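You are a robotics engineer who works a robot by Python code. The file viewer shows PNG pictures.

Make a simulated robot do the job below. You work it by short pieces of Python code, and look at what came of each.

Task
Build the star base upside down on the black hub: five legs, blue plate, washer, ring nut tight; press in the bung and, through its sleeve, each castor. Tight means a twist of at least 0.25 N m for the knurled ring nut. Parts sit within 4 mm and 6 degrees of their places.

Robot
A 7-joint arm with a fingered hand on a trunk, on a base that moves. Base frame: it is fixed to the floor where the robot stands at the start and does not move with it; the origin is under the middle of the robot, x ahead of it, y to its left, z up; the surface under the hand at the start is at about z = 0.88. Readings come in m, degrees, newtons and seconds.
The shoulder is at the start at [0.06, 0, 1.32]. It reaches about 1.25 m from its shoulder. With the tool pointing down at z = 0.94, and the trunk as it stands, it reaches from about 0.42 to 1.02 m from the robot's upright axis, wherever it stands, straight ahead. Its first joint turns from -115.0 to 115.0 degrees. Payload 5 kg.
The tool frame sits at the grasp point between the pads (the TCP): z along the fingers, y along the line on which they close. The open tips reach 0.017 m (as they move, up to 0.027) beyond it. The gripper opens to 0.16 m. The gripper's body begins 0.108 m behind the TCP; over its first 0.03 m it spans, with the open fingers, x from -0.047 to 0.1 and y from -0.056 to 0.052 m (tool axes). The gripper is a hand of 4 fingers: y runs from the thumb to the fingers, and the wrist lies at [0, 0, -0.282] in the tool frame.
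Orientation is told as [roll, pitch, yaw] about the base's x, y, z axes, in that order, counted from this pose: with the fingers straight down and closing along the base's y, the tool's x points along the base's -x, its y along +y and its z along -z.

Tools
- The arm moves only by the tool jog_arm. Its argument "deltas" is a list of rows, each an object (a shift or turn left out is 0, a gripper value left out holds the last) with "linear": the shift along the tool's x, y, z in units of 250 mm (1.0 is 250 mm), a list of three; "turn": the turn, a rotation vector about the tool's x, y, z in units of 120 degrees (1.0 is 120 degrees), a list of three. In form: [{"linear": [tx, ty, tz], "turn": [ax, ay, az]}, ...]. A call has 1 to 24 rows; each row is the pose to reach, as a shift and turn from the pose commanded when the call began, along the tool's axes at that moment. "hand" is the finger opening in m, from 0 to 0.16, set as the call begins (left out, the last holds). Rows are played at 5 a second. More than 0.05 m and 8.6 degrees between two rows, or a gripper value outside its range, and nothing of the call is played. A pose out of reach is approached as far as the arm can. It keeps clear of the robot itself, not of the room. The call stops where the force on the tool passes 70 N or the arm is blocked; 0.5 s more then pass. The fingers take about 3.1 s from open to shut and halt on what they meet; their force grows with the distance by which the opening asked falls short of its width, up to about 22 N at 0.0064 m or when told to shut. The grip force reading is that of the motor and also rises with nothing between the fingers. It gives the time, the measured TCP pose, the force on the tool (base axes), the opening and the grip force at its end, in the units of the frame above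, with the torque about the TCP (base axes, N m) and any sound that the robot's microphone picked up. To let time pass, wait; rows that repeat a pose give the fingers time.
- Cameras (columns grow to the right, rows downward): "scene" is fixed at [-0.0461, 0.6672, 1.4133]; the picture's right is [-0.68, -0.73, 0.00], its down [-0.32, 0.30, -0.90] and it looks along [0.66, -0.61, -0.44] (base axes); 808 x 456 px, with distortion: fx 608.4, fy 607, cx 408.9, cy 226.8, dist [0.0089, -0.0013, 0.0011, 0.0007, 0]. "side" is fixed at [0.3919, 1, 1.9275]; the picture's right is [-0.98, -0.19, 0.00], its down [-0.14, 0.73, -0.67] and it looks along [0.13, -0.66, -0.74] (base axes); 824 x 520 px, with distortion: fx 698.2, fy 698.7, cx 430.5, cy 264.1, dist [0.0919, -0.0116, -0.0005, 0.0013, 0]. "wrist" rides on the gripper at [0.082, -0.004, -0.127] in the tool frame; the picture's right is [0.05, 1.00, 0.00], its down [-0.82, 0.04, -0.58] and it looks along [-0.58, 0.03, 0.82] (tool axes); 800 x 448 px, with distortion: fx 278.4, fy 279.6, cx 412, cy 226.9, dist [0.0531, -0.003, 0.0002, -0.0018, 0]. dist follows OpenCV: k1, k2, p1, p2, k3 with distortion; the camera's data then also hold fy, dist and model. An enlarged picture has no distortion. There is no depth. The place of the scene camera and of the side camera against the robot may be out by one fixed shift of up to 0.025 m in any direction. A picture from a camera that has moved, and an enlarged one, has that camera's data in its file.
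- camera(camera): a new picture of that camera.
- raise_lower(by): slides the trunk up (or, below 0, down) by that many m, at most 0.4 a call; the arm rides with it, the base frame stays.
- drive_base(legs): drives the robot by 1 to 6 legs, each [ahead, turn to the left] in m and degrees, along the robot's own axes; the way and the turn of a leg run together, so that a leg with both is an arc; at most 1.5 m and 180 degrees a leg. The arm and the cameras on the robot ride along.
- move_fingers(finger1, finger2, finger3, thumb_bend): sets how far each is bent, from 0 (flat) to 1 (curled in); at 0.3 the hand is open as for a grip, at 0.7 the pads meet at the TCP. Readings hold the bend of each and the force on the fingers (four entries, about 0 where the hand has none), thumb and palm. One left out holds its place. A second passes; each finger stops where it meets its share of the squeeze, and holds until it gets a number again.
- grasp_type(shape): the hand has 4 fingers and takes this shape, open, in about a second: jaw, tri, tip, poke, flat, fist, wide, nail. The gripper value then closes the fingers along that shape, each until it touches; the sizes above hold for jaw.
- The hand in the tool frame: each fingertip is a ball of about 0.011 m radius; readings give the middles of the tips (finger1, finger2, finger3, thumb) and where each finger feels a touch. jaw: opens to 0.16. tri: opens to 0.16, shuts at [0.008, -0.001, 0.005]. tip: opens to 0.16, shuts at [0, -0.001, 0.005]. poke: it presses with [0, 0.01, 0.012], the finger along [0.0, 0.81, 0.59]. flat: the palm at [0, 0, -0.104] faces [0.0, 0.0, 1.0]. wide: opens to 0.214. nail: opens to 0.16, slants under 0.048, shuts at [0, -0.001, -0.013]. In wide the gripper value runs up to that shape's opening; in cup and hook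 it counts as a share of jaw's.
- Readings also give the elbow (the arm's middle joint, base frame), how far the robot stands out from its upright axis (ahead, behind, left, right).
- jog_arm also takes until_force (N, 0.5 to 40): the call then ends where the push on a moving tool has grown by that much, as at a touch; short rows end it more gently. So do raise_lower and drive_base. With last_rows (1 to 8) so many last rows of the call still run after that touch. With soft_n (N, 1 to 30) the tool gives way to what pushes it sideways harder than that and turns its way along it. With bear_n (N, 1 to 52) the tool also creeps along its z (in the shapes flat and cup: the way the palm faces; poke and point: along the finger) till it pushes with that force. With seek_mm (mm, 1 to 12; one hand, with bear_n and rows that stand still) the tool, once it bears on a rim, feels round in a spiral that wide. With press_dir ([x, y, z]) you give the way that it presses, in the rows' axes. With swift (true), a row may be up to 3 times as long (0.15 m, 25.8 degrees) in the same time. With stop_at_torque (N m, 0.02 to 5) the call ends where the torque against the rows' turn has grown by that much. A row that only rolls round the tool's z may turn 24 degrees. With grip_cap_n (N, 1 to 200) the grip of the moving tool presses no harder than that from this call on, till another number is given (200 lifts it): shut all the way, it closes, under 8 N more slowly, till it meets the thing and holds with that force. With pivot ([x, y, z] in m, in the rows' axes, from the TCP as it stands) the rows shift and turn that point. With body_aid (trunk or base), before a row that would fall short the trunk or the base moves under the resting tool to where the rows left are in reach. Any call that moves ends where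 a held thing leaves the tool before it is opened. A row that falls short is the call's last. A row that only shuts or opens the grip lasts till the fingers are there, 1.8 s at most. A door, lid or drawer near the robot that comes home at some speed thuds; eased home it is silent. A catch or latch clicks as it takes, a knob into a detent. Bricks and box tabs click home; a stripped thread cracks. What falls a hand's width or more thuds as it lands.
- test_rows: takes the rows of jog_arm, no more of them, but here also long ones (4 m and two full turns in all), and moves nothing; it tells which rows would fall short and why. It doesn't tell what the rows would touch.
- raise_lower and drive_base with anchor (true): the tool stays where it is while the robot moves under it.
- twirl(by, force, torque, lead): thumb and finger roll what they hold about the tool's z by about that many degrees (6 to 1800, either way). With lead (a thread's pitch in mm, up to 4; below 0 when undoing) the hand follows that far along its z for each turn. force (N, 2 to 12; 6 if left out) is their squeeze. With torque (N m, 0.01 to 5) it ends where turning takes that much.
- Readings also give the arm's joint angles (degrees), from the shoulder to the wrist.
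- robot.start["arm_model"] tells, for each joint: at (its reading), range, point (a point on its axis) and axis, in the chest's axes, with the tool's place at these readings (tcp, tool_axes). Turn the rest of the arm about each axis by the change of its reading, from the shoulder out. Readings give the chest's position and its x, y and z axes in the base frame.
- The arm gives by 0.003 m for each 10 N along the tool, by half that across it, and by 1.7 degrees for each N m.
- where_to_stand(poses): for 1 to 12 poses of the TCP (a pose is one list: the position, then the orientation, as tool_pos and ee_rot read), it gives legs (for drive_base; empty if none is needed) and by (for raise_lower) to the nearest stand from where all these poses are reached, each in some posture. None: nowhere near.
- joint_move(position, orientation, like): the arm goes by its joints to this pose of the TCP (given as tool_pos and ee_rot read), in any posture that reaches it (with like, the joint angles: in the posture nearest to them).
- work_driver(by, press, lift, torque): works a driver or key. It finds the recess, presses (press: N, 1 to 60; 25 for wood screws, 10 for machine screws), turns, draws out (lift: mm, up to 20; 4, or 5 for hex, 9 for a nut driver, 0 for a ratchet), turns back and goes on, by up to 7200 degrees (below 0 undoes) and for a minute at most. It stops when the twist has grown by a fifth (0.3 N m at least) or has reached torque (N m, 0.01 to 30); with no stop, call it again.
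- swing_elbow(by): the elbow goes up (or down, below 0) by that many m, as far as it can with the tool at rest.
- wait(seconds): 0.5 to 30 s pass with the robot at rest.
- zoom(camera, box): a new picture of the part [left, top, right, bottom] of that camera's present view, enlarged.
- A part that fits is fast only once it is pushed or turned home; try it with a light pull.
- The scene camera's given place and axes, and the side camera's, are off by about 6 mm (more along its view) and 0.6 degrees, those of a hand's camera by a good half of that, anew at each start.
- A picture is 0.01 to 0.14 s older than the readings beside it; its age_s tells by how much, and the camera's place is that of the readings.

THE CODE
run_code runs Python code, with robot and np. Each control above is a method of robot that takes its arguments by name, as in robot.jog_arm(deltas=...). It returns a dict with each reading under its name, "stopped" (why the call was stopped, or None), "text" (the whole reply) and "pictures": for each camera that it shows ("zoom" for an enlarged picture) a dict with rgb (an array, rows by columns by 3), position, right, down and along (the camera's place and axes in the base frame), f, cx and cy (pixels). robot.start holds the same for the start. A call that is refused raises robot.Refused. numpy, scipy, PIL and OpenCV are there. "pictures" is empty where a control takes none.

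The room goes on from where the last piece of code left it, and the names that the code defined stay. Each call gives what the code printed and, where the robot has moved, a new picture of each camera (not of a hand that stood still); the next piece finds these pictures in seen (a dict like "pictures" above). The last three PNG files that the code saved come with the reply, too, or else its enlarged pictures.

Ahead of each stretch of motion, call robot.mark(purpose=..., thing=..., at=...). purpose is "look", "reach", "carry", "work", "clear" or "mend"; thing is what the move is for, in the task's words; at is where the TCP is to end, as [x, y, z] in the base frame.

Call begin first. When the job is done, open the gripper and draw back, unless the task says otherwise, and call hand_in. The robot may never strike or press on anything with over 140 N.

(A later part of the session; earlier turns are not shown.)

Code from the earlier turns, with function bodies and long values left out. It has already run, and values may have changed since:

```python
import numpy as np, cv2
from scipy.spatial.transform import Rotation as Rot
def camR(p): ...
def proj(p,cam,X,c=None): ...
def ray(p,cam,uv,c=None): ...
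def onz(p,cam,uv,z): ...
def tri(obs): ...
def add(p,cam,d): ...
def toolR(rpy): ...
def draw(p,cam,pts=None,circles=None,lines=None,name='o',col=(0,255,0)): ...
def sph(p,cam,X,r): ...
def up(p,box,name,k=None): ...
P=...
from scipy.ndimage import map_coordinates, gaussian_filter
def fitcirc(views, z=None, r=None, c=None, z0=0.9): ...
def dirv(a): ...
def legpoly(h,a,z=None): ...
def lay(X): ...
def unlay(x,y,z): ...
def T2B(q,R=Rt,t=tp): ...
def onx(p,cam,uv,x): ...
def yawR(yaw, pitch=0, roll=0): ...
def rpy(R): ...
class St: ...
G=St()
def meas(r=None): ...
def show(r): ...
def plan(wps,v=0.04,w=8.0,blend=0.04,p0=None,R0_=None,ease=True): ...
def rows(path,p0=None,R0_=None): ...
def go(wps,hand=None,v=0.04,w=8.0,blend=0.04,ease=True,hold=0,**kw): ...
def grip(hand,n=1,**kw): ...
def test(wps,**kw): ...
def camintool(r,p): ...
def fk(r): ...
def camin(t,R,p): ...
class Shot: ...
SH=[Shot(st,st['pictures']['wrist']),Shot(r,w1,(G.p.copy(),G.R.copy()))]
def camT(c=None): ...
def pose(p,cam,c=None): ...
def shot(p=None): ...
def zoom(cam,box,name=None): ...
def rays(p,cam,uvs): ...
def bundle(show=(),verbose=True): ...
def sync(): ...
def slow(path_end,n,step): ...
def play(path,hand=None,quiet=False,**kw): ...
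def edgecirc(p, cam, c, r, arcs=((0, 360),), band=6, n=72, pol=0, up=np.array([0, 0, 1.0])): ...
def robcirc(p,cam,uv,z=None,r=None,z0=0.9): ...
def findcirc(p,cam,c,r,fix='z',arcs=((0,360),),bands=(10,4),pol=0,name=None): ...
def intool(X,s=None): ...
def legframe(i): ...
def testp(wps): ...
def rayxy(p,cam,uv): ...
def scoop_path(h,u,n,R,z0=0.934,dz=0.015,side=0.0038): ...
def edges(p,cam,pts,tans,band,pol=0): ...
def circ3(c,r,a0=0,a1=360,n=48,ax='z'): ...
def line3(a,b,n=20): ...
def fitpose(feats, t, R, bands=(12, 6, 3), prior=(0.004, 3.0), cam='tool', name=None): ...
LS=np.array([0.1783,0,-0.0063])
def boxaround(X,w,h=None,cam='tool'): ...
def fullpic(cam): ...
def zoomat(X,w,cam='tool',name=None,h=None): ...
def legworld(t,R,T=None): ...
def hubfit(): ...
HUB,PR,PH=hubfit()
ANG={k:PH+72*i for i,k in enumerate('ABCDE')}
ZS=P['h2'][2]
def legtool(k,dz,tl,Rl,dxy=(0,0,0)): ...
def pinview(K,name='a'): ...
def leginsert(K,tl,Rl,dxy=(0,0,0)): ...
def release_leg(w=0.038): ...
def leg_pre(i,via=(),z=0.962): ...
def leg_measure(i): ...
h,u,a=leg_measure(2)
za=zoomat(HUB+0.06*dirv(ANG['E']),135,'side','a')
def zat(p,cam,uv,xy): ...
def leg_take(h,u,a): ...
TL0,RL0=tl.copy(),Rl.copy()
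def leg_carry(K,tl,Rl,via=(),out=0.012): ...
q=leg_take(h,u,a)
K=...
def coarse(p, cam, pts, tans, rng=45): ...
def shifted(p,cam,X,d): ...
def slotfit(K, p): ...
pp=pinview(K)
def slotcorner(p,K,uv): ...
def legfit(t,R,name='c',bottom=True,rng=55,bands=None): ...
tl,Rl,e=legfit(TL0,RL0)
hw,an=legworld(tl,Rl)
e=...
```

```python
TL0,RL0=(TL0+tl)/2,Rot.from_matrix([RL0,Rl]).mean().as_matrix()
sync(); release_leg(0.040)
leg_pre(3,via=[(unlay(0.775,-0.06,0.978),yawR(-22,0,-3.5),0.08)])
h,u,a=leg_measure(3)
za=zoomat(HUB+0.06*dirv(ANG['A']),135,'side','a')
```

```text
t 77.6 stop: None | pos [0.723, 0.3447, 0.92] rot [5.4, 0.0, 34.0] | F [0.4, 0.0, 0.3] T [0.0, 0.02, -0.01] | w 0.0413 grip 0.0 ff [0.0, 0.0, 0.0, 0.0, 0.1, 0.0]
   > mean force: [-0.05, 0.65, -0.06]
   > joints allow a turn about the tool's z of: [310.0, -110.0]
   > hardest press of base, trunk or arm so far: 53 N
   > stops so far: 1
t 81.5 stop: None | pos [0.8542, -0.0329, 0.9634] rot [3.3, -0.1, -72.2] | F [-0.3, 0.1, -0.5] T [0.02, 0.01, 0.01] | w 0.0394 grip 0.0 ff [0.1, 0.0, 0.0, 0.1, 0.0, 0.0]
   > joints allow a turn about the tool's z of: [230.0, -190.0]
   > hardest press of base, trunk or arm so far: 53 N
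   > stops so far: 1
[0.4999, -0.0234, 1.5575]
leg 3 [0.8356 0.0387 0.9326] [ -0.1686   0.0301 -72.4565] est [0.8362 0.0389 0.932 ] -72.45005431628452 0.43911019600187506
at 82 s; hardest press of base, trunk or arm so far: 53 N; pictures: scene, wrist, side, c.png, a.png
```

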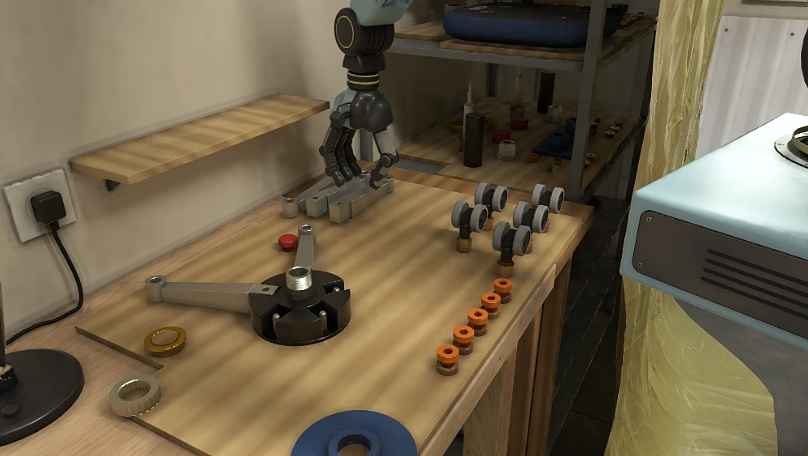

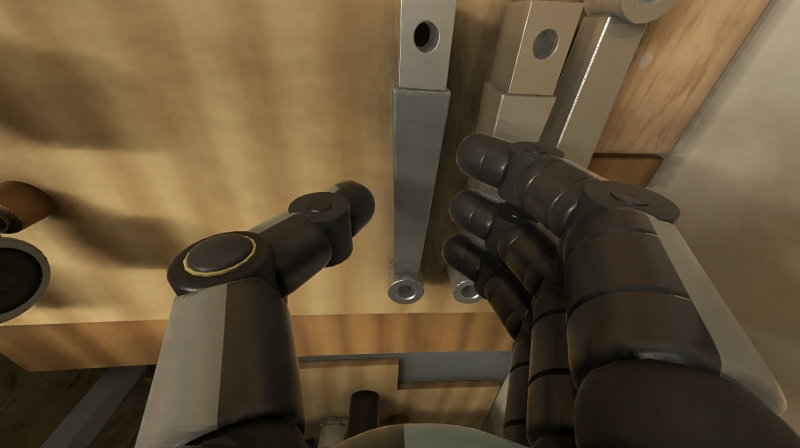

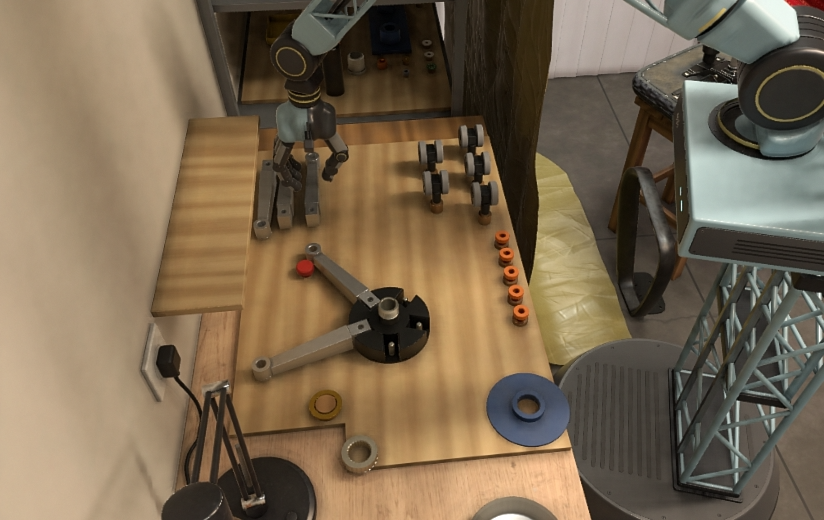

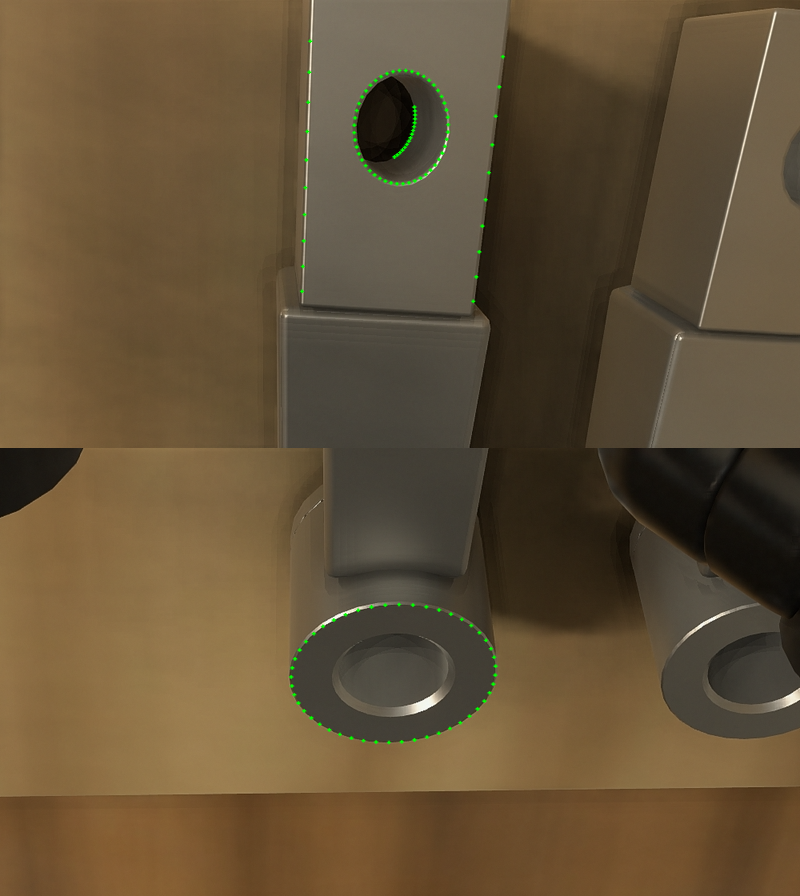

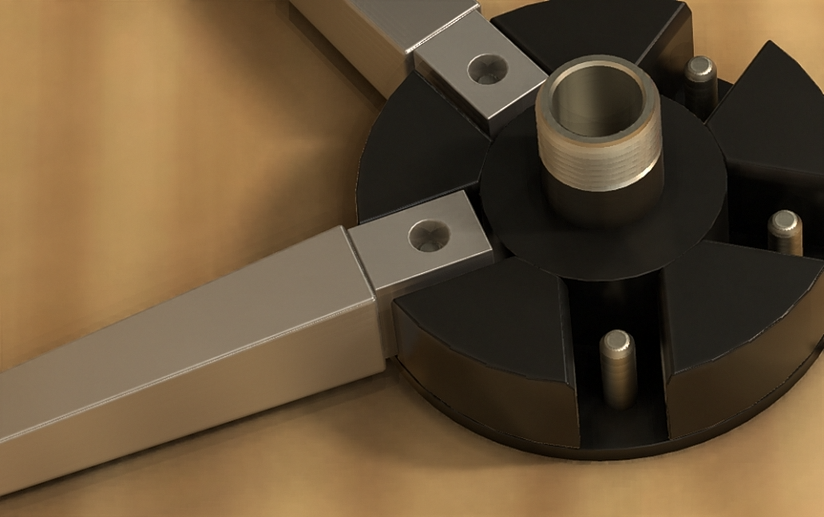

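```python
q=leg_take(h,u,a)
if q is not None and min(G.r['finger forces'][:3])>2:
    K='C'; tl,Rl=leg_carry(K,*q,via=[(unlay(0.69,-0.13,0.978),yawR(-95,0,-4),0.06),(unlay(0.565,-0.01,0.978),yawR(-140,0,-4),0.06)],out=0.010)
```

```text
t 84.4 stop: None | pos [0.8416, -0.039, 0.9186] rot [3.4, -0.1, -72.7] | F [1.1, -0.1, 0.6] T [-0.02, -0.01, 0.03] | w 0.0394 grip 0.0 ff [0.2, 0.2, 0.6, 0.0, 0.0, 0.1]
   > touch: [[0.0306, 0.0211, 0.0062], -, [-0.0306, 0.0213, 0.0061], -]
   > joints allow a turn about the tool's z of: [230.0, -190.0]
   > hardest press of base, trunk or arm so far: 53 N
   > stops so far: 1
t 86.0 stop: None | pos [0.8415, -0.0386, 0.9175] rot [3.5, 0.0, -72.6] | F [0.0, 0.7, 0.3] T [0.04, 0.0, -0.01] | w 0.0232 grip 22.0 ff [6.5, 6.5, 5.5, 0.0, 18.6, 0.1]
   > mean force: [0.34, -0.05, 0.22]
   > touch: [[0.0297, 0.0181, 0.0048], [0.0005, 0.0188, 0.0066], [-0.0314, 0.0201, 0.0047], [0.0004, -0.0076, 0.0042]]
   > joints allow a turn about the tool's z of: [230.0, -190.0]
   > hardest press of base, trunk or arm so far: 53 N
   > stops so far: 1
[ 0.077   0.003  -0.0147] 0.339116001017389 (array([0.8201, 0.0338, 0.9329]), array([ -1.5021,   0.138 , -69.4231])) [6.5, 6.5, 5.5, 0.0, 18.6, 0.1]
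t 91.0 stop: None | pos [0.4842, 0.2819, 0.9557] rot [5.1, -0.3, 176.5] | F [0.6, -0.4, -2.9] T [-0.01, -0.03, 0.02] | w 0.023 grip 22.2 ff [6.9, 6.8, 5.7, 0.0, 19.4, 0.0]
   > touch: [[0.0297, 0.0181, 0.0065], [-0.0009, 0.0187, 0.0061], [-0.0308, 0.0195, 0.0053], [0.0008, -0.008, 0.004]]
   > joints allow a turn about the tool's z of: [100.0, -360.0]
   > hardest press of base, trunk or arm so far: 53 N
   > stops so far: 1
[ 0.0772  0.0028 -0.0144] 0.3424163590395534 [  0.0374  -0.2185 179.7969] 179.5846573257846 off [-0.0016 -0.0003  0.0443] [0.2584, 0.3331, 1.6377]
at 91 s; hardest press of base, trunk or arm so far: 53 N; pictures: scene, wrist, side, c.png, a.png
```

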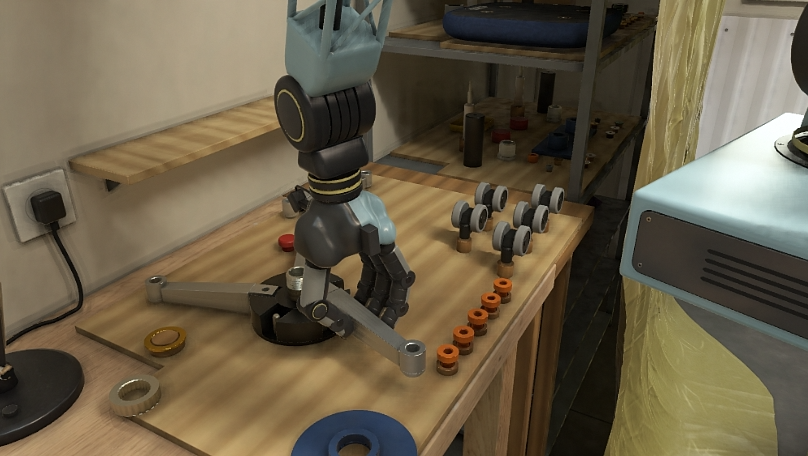

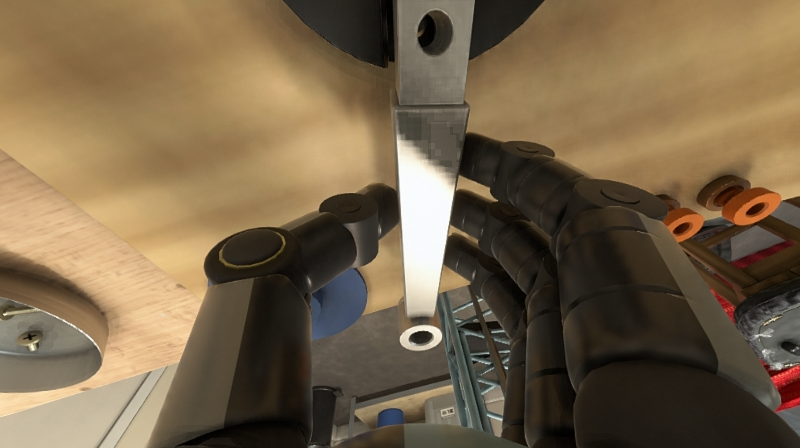

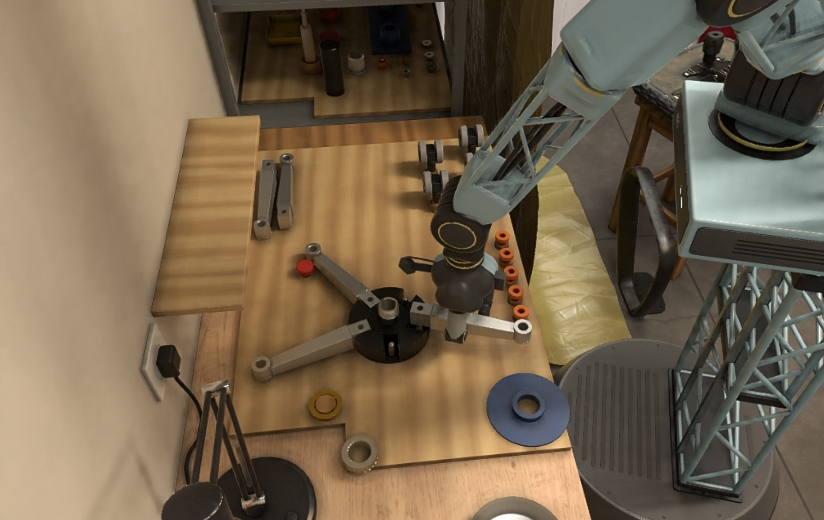

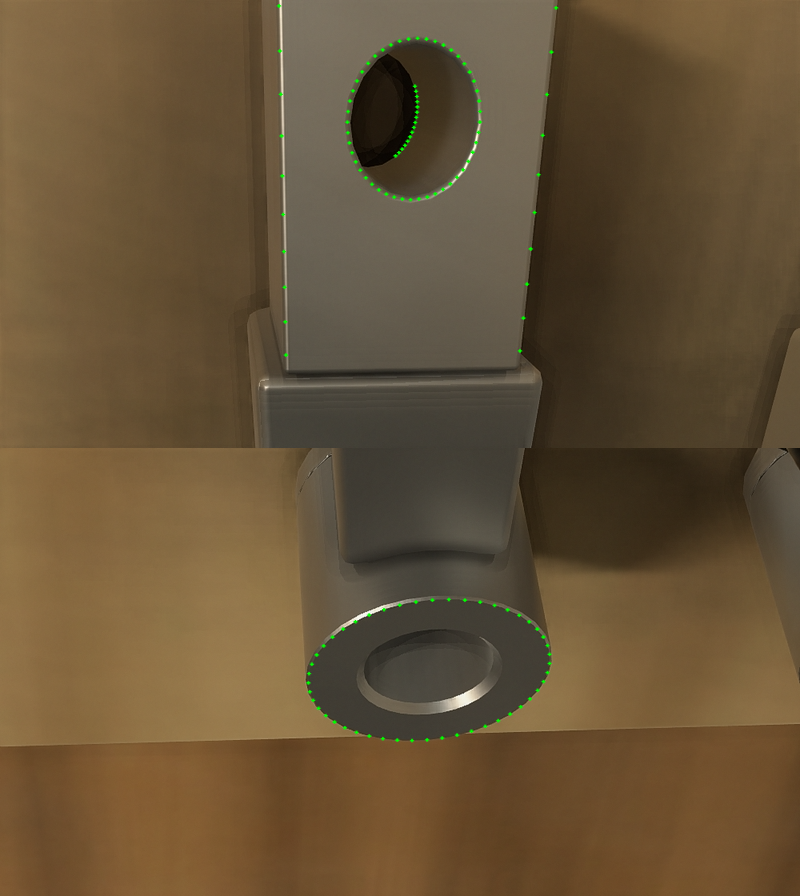

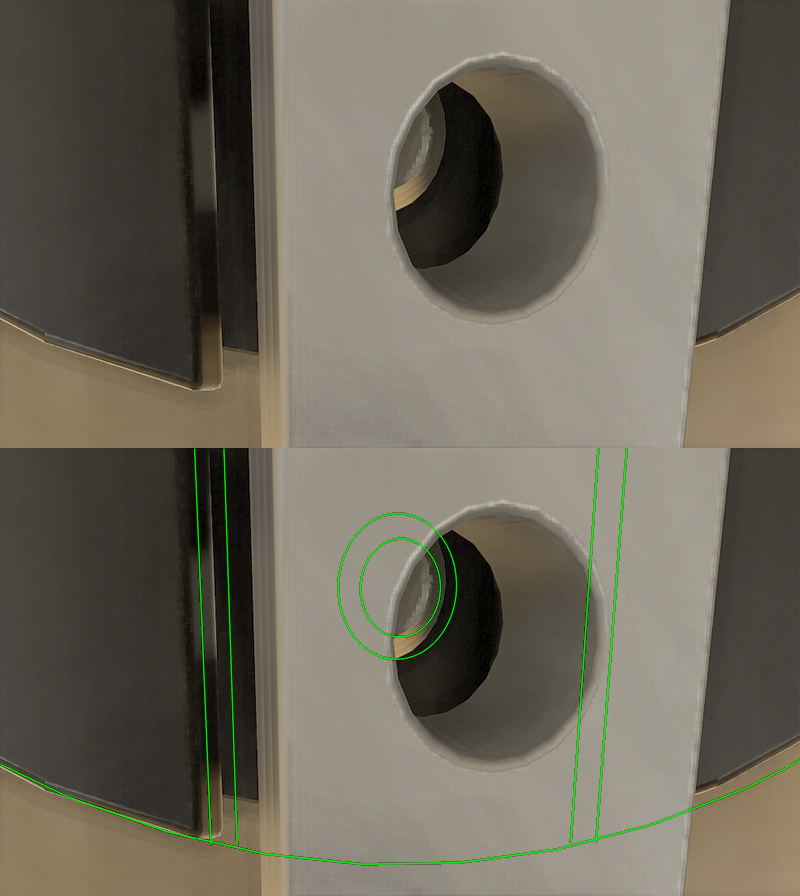

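```python
def slotcorr(K,uv):
    p=zoomat(intool(HUB+PR*dirv(ANG[K])),135); d=slotcorner(p,K,uv)-[0.0702,-0.01505]; print('slot shift',d)
    return d[0]*dirv(ANG[K])+d[1]*dirv(ANG[K]+90)
r=leginsert(K,tl,Rl,slotcorr(K,(196,388)))
tl2,Rl2,e=legfit(tl,Rl,bottom=False,name='b'); print(tl2,e,legworld(tl2,Rl2),r['joint angles'])
za=zoom('side',[235,140,335,250],'a')
```

```text
slot shift [-0.0007 -0.001 ]
t 92.8 stop: stopped in row 7: the force on the tool changed by as much as was asked; the commanded pose now lies on the row's line, as far along as the tool got | pos [0.4893, 0.2844, 0.9388] rot [5.3, -0.1, 176.1] | F [-2.6, -0.6, -1.8] T [0.0, -0.04, -0.02] | w 0.023 grip 21.8 ff [6.9, 7.0, 5.9, 0.0, 19.1, 0.0]
   > touch: [[0.0297, 0.0182, 0.0052], [0.0005, 0.0185, 0.0062], [-0.0307, 0.0181, 0.0048], [0.0001, -0.0079, 0.0043]]
   > joints allow a turn about the tool's z of: [100.0, -360.0]
   > hardest press of base, trunk or arm so far: 53 N
   > stops so far: 1
   > stopped in row 7: the force on the tool changed by as much as was asked; the commanded pose now lies on the row's line, as far along as the tool got
above seat by [0.003  0.0008 0.0214]
[ 0.0743  0.0031 -0.0241] 0.5942608395004789 (array([0.5634, 0.2786, 0.9632]), array([   4.8809,    5.6652, -178.1574])) [-61.4, 48.1, -30.3, 122.4, 47.9, 25.1, 87.4]
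at 93 s; hardest press of base, trunk or arm so far: 53 N; pictures: scene, wrist, side, b.png, a.png
```

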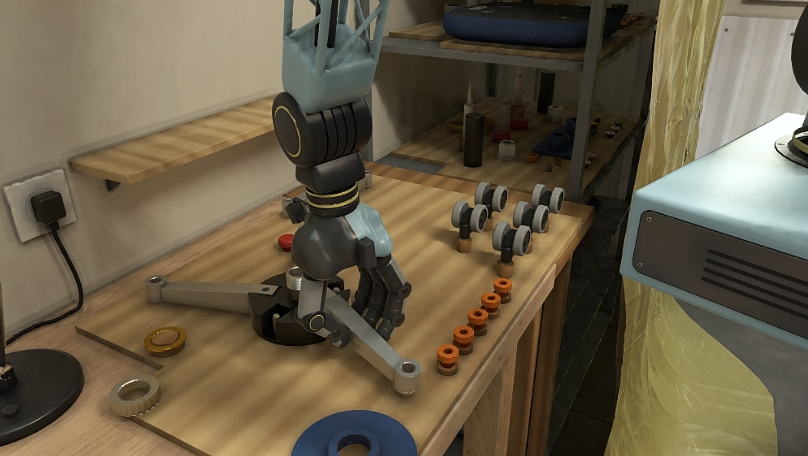

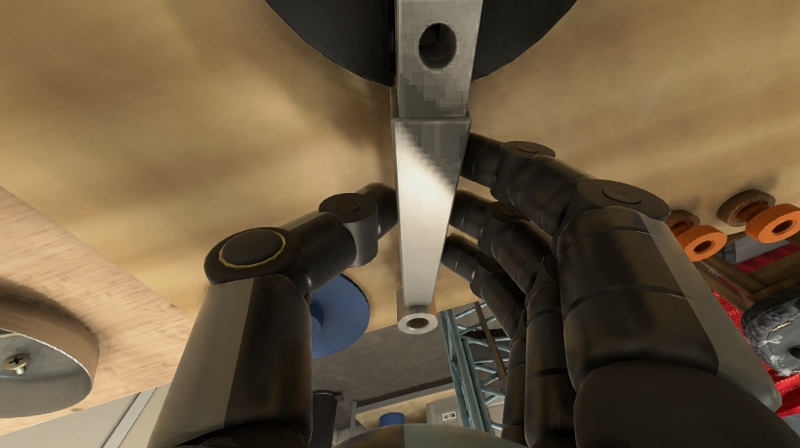

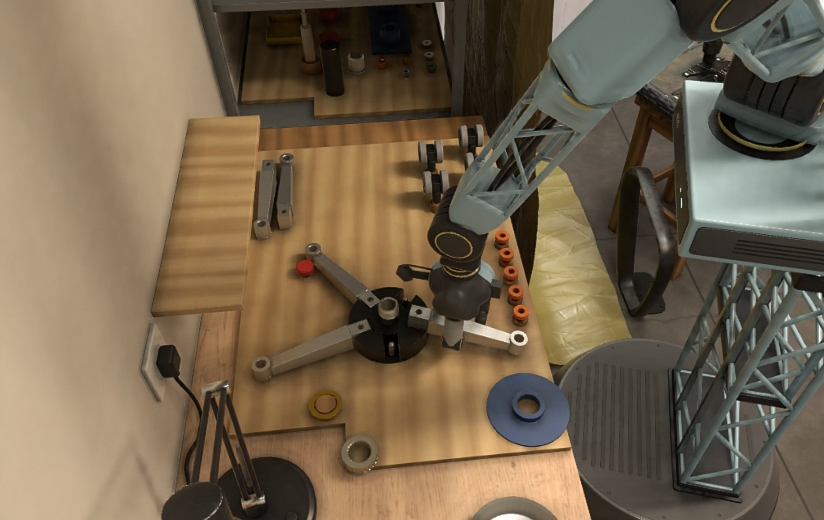

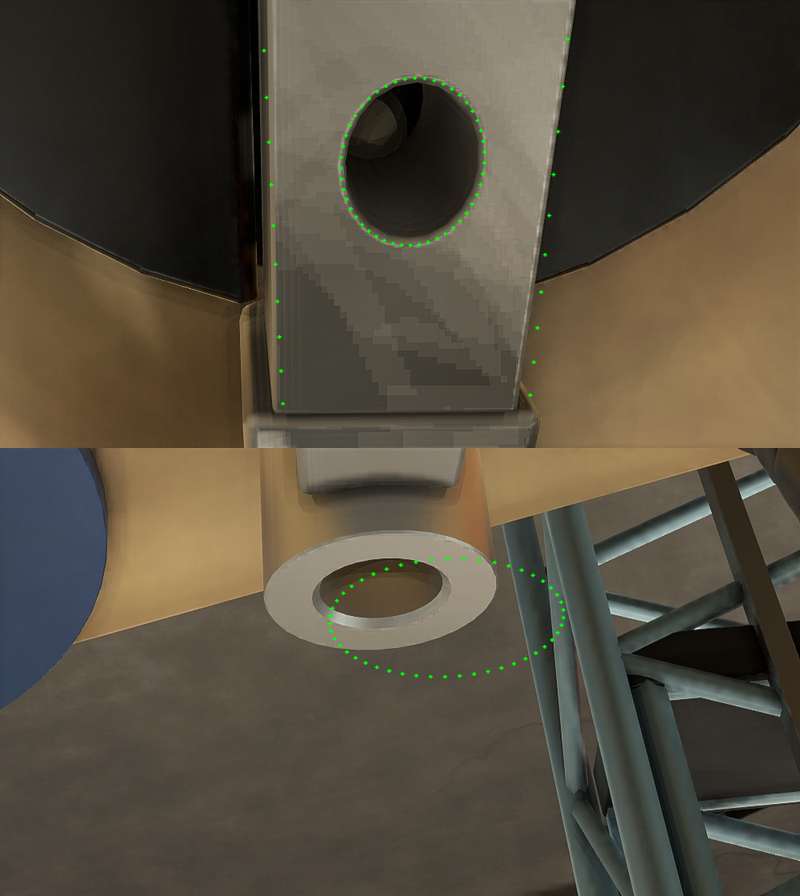

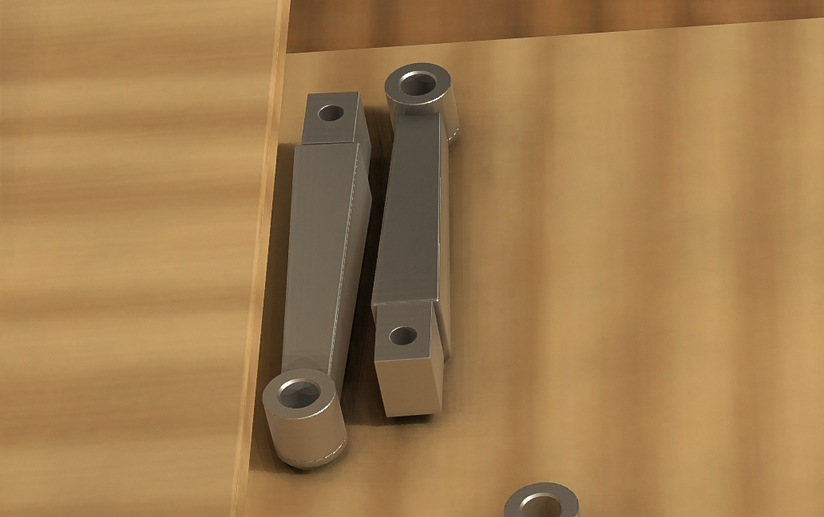

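```python
Rp=Rl@Rot.from_euler('y',6,degrees=True).as_matrix(); piv=np.array([0,0.003,0.005]); tp2=piv+Rp@Rl.T@(tl-piv)
tl2,Rl2,e=legfit(tp2,Rp,bottom=False,name='b'); hw,an=legworld(tl2,Rl2); print(tl2,e,hw,an)
tt,RR=shot().T(); hb=tt+RR@(tl2+Rl2@[0,0,-0.0335]); print('hole bottom',hb-HUB-PR*dirv(ANG[K]), SH[-1].ts)
pp=pinview(K); zs=zoomat(HUB+0.06*dirv(ANG[K]),135,'side','c')
```

```text
[ 0.0744  0.0031 -0.0243] 0.4831756580916875 [0.5634 0.2786 0.9633] [  1.5965   7.1013 179.3524]
hole bottom [0.0051 0.0016 0.0042] [[0.4893 0.2844 0.9388]
 [0.4901 0.2828 0.939 ]
 [0.4883 0.2857 0.9391]]
at 93 s; hardest press of base, trunk or arm so far: 53 N; pictures: b.png, a.png, c.png
```

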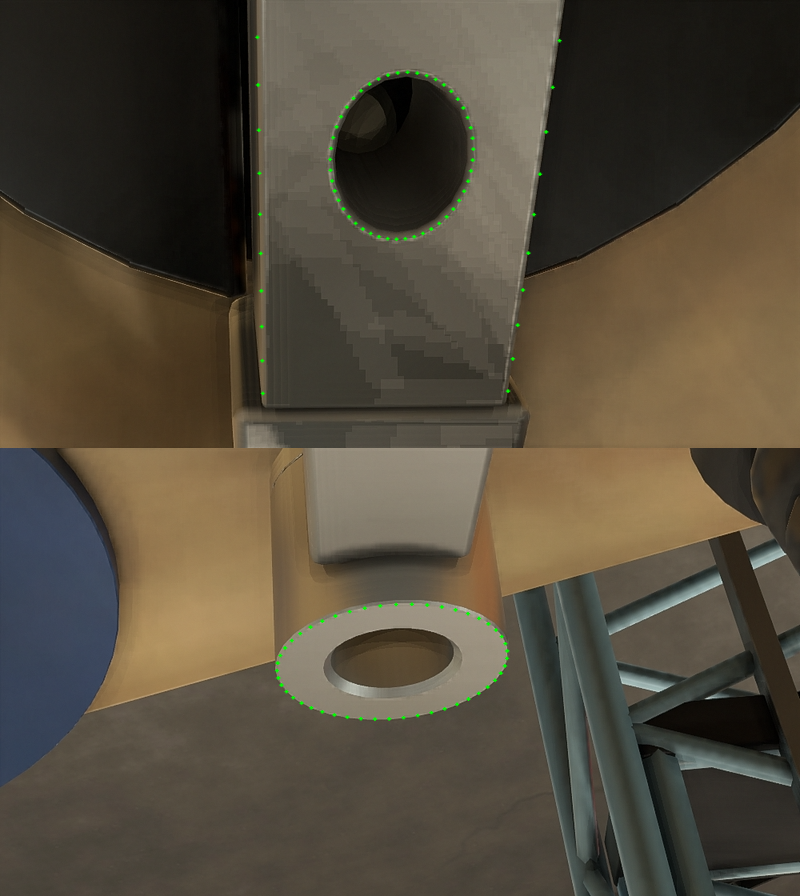

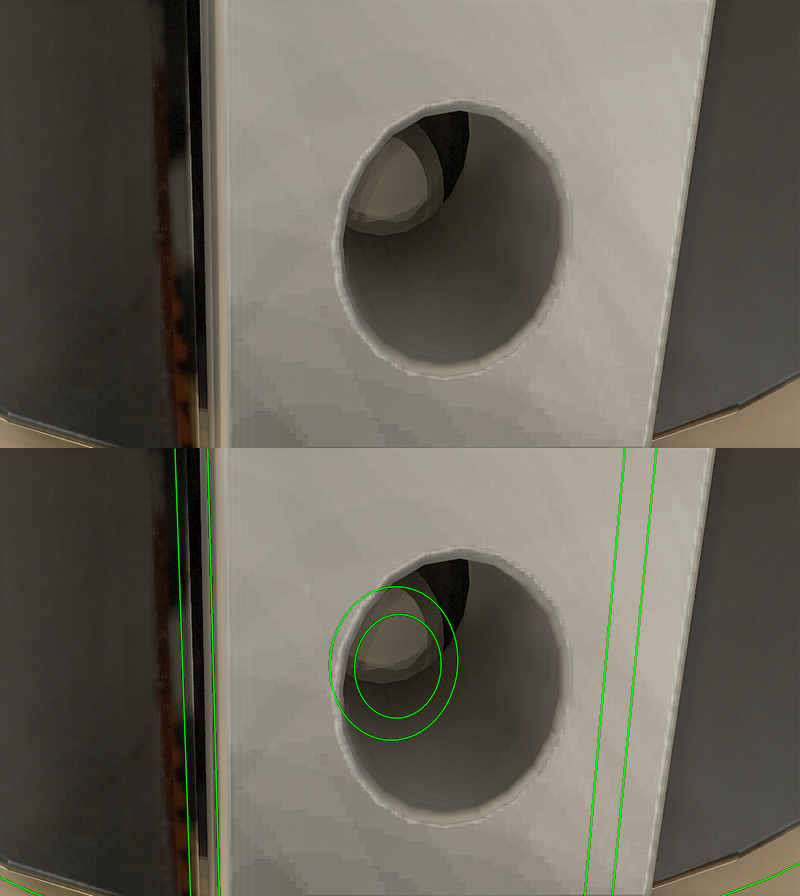

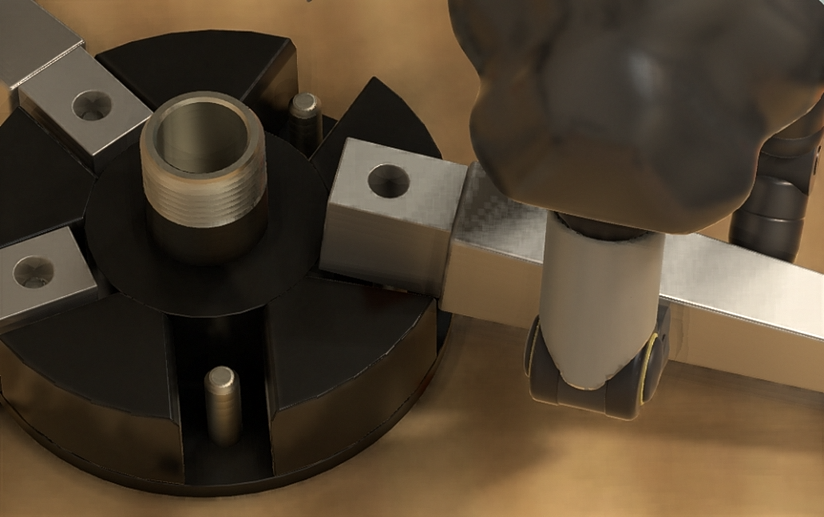

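```python
c_,r_,uv_=findcirc(zs,'side',P['post'],0.0138,bands=(8,4,3)); print('post',c_,r_,P['post'])
print('pB',onz(zs,'side',(221,376),HUB[2]),P['pB'],'pD',onz(zs,'side',(306,102),HUB[2]),P['pD'])
print('leg hole',onz(zs,'side',(389,180),0.9633))
zq=zoomat(HUB+0.06*dirv(ANG[K]),135,'scene','a')
print([ (np.round(l[0],4).tolist(),l[2]['tool_pos'],l[2]['chest position']) for l in G.log[-4:]])
```

```text
post [0.6163 0.2766 0.9679] 0.013037392808413793 [0.616  0.2761 0.9679]
pB [0.6001 0.3271 0.9259] [0.6    0.3271 0.9259] pD [0.5988 0.2247 0.9259] [0.5995 0.2246 0.9259]
leg hole [0.5617 0.2776 0.9633]
[([0.8406, -0.0394, 0.92], [0.8416, -0.039, 0.9186], [0.001, -0.0006, 1.32]), ([0.8406, -0.0394, 0.92], [0.8415, -0.0386, 0.9175], [0.0011, -0.0006, 1.32]), ([0.4856, 0.2826, 0.9563], [0.4842, 0.2819, 0.9557], [-0.0001, 0.0015, 1.3197]), ([0.4893, 0.2844, 0.9388], [0.4893, 0.2844, 0.9388], [0.0001, 0.0014, 1.3196])]
at 93 s; hardest press of base, trunk or arm so far: 53 N; pictures: a.png
```

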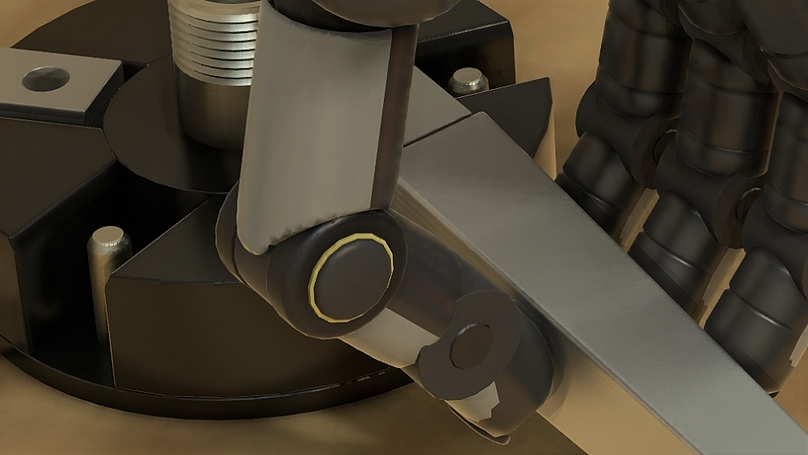

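```python
c_,r_,e_=fitcirc([(pp,'wrist',[(443,185),(431,214),(380,236),(350,229),(427,142)])],z=HUB[2]-0.0015,r=0.0047); d=c_-HUB-PR*dirv(ANG[K]); d[2]=0; print(d,e_)
shot().d[:3]-=d
tl=tl2.copy(); 
# keep the roll found before
e1=Rl2[:,0]; e2=Rl[:,1]-e1*(e1@Rl[:,1]); e2/=np.linalg.norm(e2); Rl=np.c_[e1,e2,np.cross(e1,e2)]
print(legworld(tl,Rl))
sync()
pv,Rv=legtool(K,0.0355,tl,Rl,0.0006*dirv(ANG[K])); print(pv-G.p,rpy(Rv))
robot.mark(purpose='mend',thing='leg',at=pv.tolist())
r=go([(pv+[0,0,0.004],Rv,0.002),(pv,Rv)],v=0.005,w=2.5)
tl,Rl,e=legfit(tl,Rl,name='b'); hw,an=legworld(tl,Rl); print(tl,e,an,ANG[K],'off',hw-HUB-PR*dirv(ANG[K]))
pp=pinview(K)
```

```text
[0.0033 0.0015 0.    ] 0.4
(array([0.5601, 0.277 , 0.9633]), array([  0.0864,   7.1013, 179.3524]))
[-0.0007 -0.0013  0.0135] [  5.4936  -7.1708 176.4829]
t 94.5 stop: None | pos [0.4874, 0.2841, 0.9527] rot [5.7, -7.0, 176.7] | F [0.7, 0.9, -3.0] T [0.01, -0.01, -0.02] | w 0.0228 grip 22.2 ff [6.6, 6.8, 5.9, 0.1, 19.3, 0.1]
   > touch: [[0.0298, 0.0174, 0.0041], [-0.0002, 0.0182, 0.0058], [-0.0305, 0.0193, 0.0046], [0.0012, -0.0071, 0.0047]]
   > joints allow a turn about the tool's z of: [100.0, -360.0]
   > hardest press of base, trunk or arm so far: 53 N
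   > stops so far: 1
[ 0.0745  0.0029 -0.0236] 0.44179858796913596 [  1.7694  -0.1511 179.8684] 179.5846573257846 off [0.0015 0.0031 0.0412]
at 95 s; hardest press of base, trunk or arm so far: 53 N; pictures: scene, wrist, side, b.png, a.png
```

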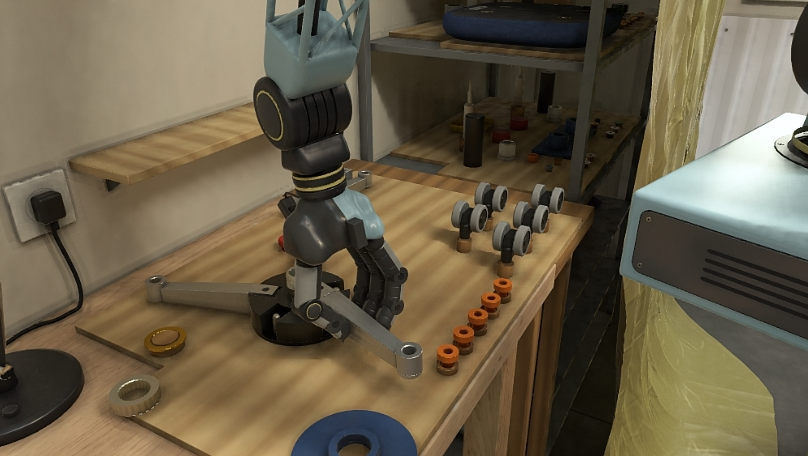

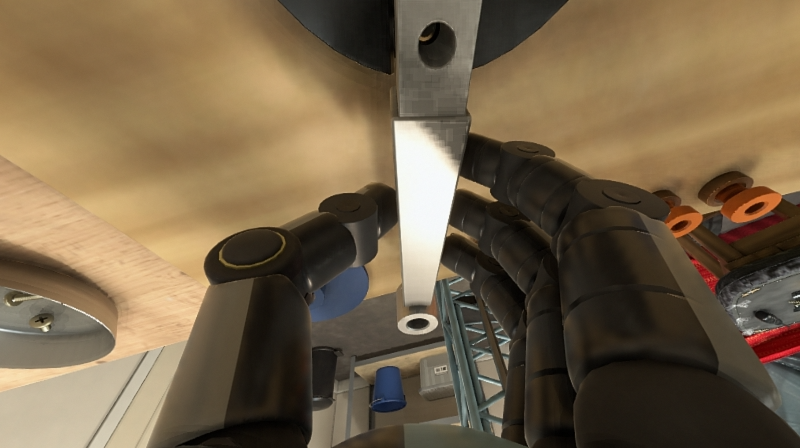

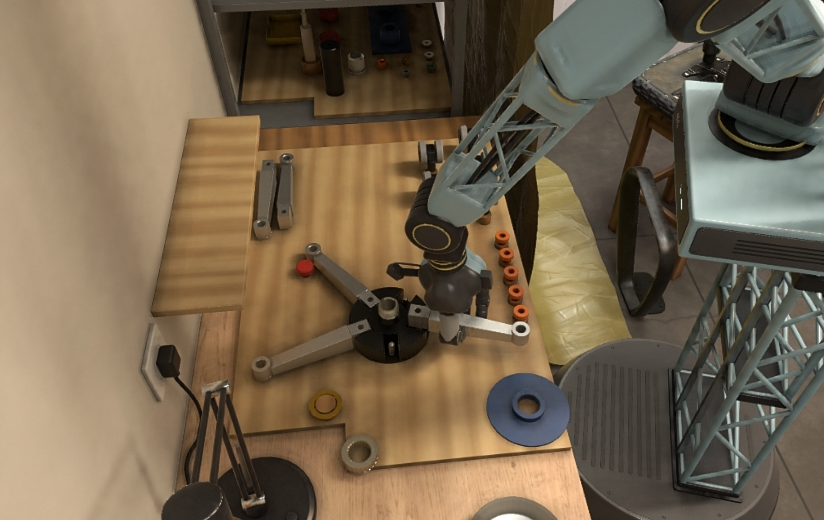

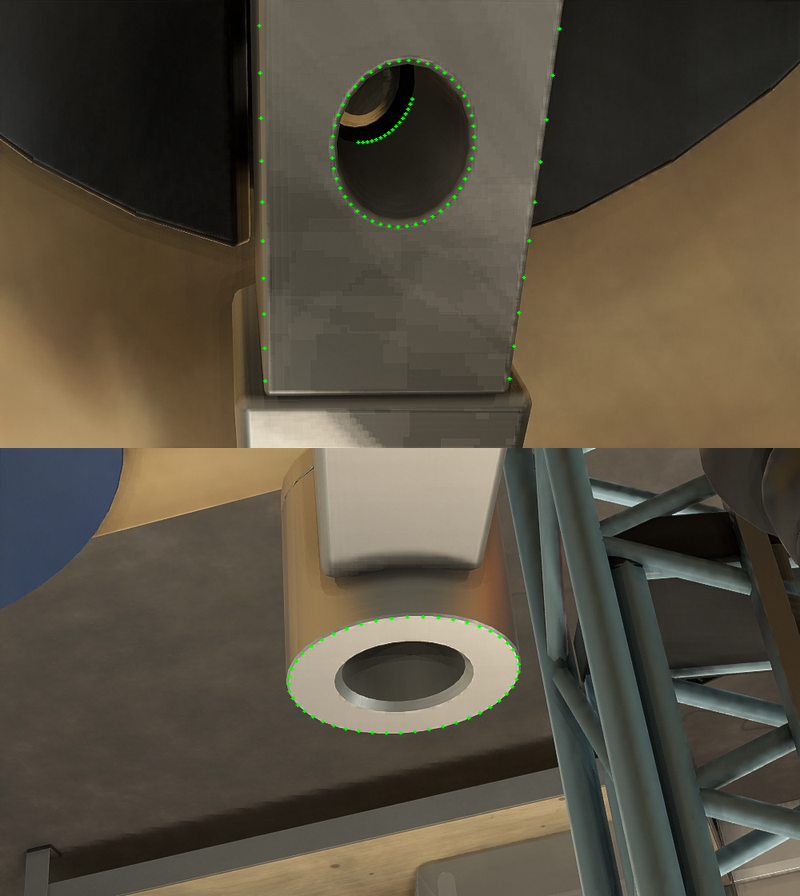

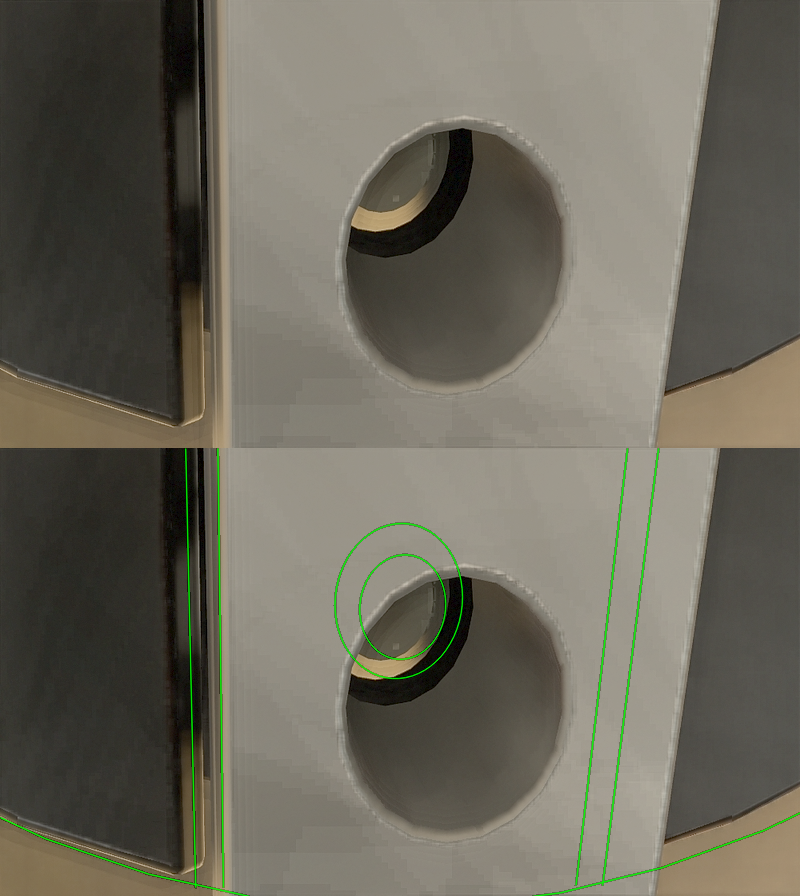

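```python
cp,r_,e_=fitcirc([(pp,'wrist',[(446,135),(443,180),(420,217),(385,231),(355,225)])],z=HUB[2]-0.0015,r=0.0047); print(cp-HUB-PR*dirv(ANG[K]),e_)
print(fitcirc([(pp,'wrist',[(446,135),(443,180),(420,217),(385,231),(355,225)])],z=HUB[2]-0.0015))
cb,r_,e_=fitcirc([(pp,'wrist',[(472,130),(468,185),(440,235),(395,257),(350,250)])],z=hw[2]-0.0335,r=0.0057); print(cb,e_)
print('hole bottom - pin',cb-cp,'hole top - pin',hw-cp, 'corner',slotcorner(pp,K,(180,425))-[0.0702,-0.01505])
zs=zoomat(HUB+0.06*dirv(ANG[K]),135,'side','c')
```

```text
[ 0.0002  0.0013 -0.0015] 0.06
(array([0.5624, 0.277 , 0.9244]), 0.00445, 0.02)
[0.5637 0.2781 0.9336] 0.03
hole bottom - pin [0.0011 0.0009 0.0092] hole top - pin [0.0013 0.0019 0.0427] corner [-0.0011 -0.001 ]
at 95 s; hardest press of base, trunk or arm so far: 53 N; pictures: c.png
```

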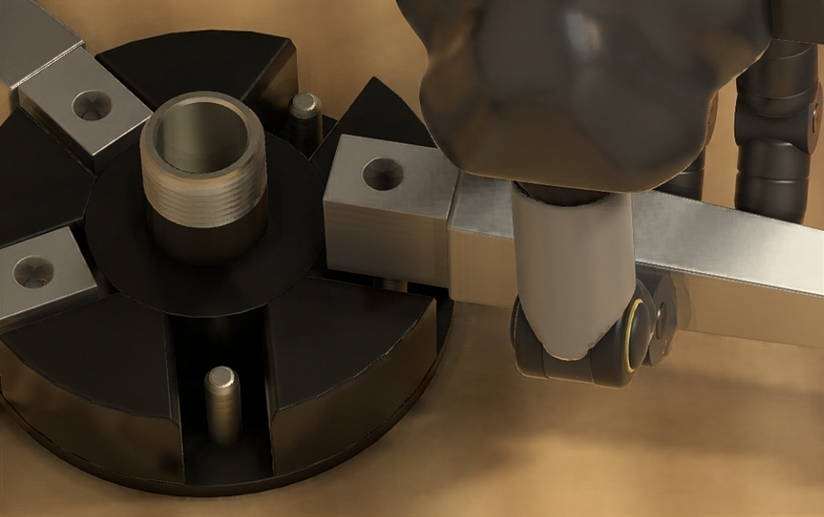

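```python
def leginsert(K,tl,Rl,dxy=(0,0,0)):
    sync(); Rm=shot().T()[1]
    p0,R_=legtool(K,0,tl,Rl,np.array(dxy)+0.0005*dirv(ANG[K])); z0=G.p[2]-p0[2]
    Rc=Rot.from_rotvec(-0.5*Rot.from_matrix(Rm@G.R.T).as_rotvec()).as_matrix()@R_
    zs=[z0-0.0005]
    while zs[-1]>0.0245: zs.append(zs[-1]-0.0025)
    while zs[-1]>0.0075: zs.append(zs[-1]-0.005)
    while zs[-1]>-0.004: zs.append(zs[-1]-0.0015)
    robot.mark(purpose='carry',thing='leg',at=p0.tolist())
    r=play([(p0+[0,0,z],Rc) for z in zs],until_force=3)
    print('above seat by',shot().T()[0]-p0); return r
r=leginsert(K,tl,Rl,np.array([0.0003,0.0012,0]))
tl2,Rl2,e=legfit(tl,Rl,bottom=False,name='b'); print(tl2,e,legworld(tl2,Rl2))
```

```text
t 98.1 stop: stopped in row 15: the force on the tool changed by as much as was asked; the commanded pose now lies on the row's line, as far along as the tool got | pos [0.4866, 0.2834, 0.9175] rot [3.8, -7.0, 176.6] | F [0.0, 0.0, -1.4] T [0.06, -0.07, -0.02] | w 0.0227 grip 21.8 ff [7.3, 7.1, 5.7, 0.0, 20.1, 0.0]
   > touch: [[0.0295, 0.0181, 0.0049], [0.0003, 0.0183, 0.0056], [-0.0313, 0.0183, 0.0053], [0.0012, -0.0074, 0.0036]]
   > joints allow a turn about the tool's z of: [100.0, -360.0]
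   > hardest press of base, trunk or arm so far: 53 N
   > stops so far: 1
   > stopped in row 15: the force on the tool changed by as much as was asked; the commanded pose now lies on the row's line, as far along as the tool got
above seat by [ 0.0009 -0.0004  0.0003]
[ 0.0743  0.0024 -0.0244] 0.3997156901056531 (array([0.5631, 0.2773, 0.9328]), array([  0.1296,   0.4243, 179.8097]))
at 98 s; hardest press of base, trunk or arm so far: 53 N; pictures: scene, wrist, side, b.png
```

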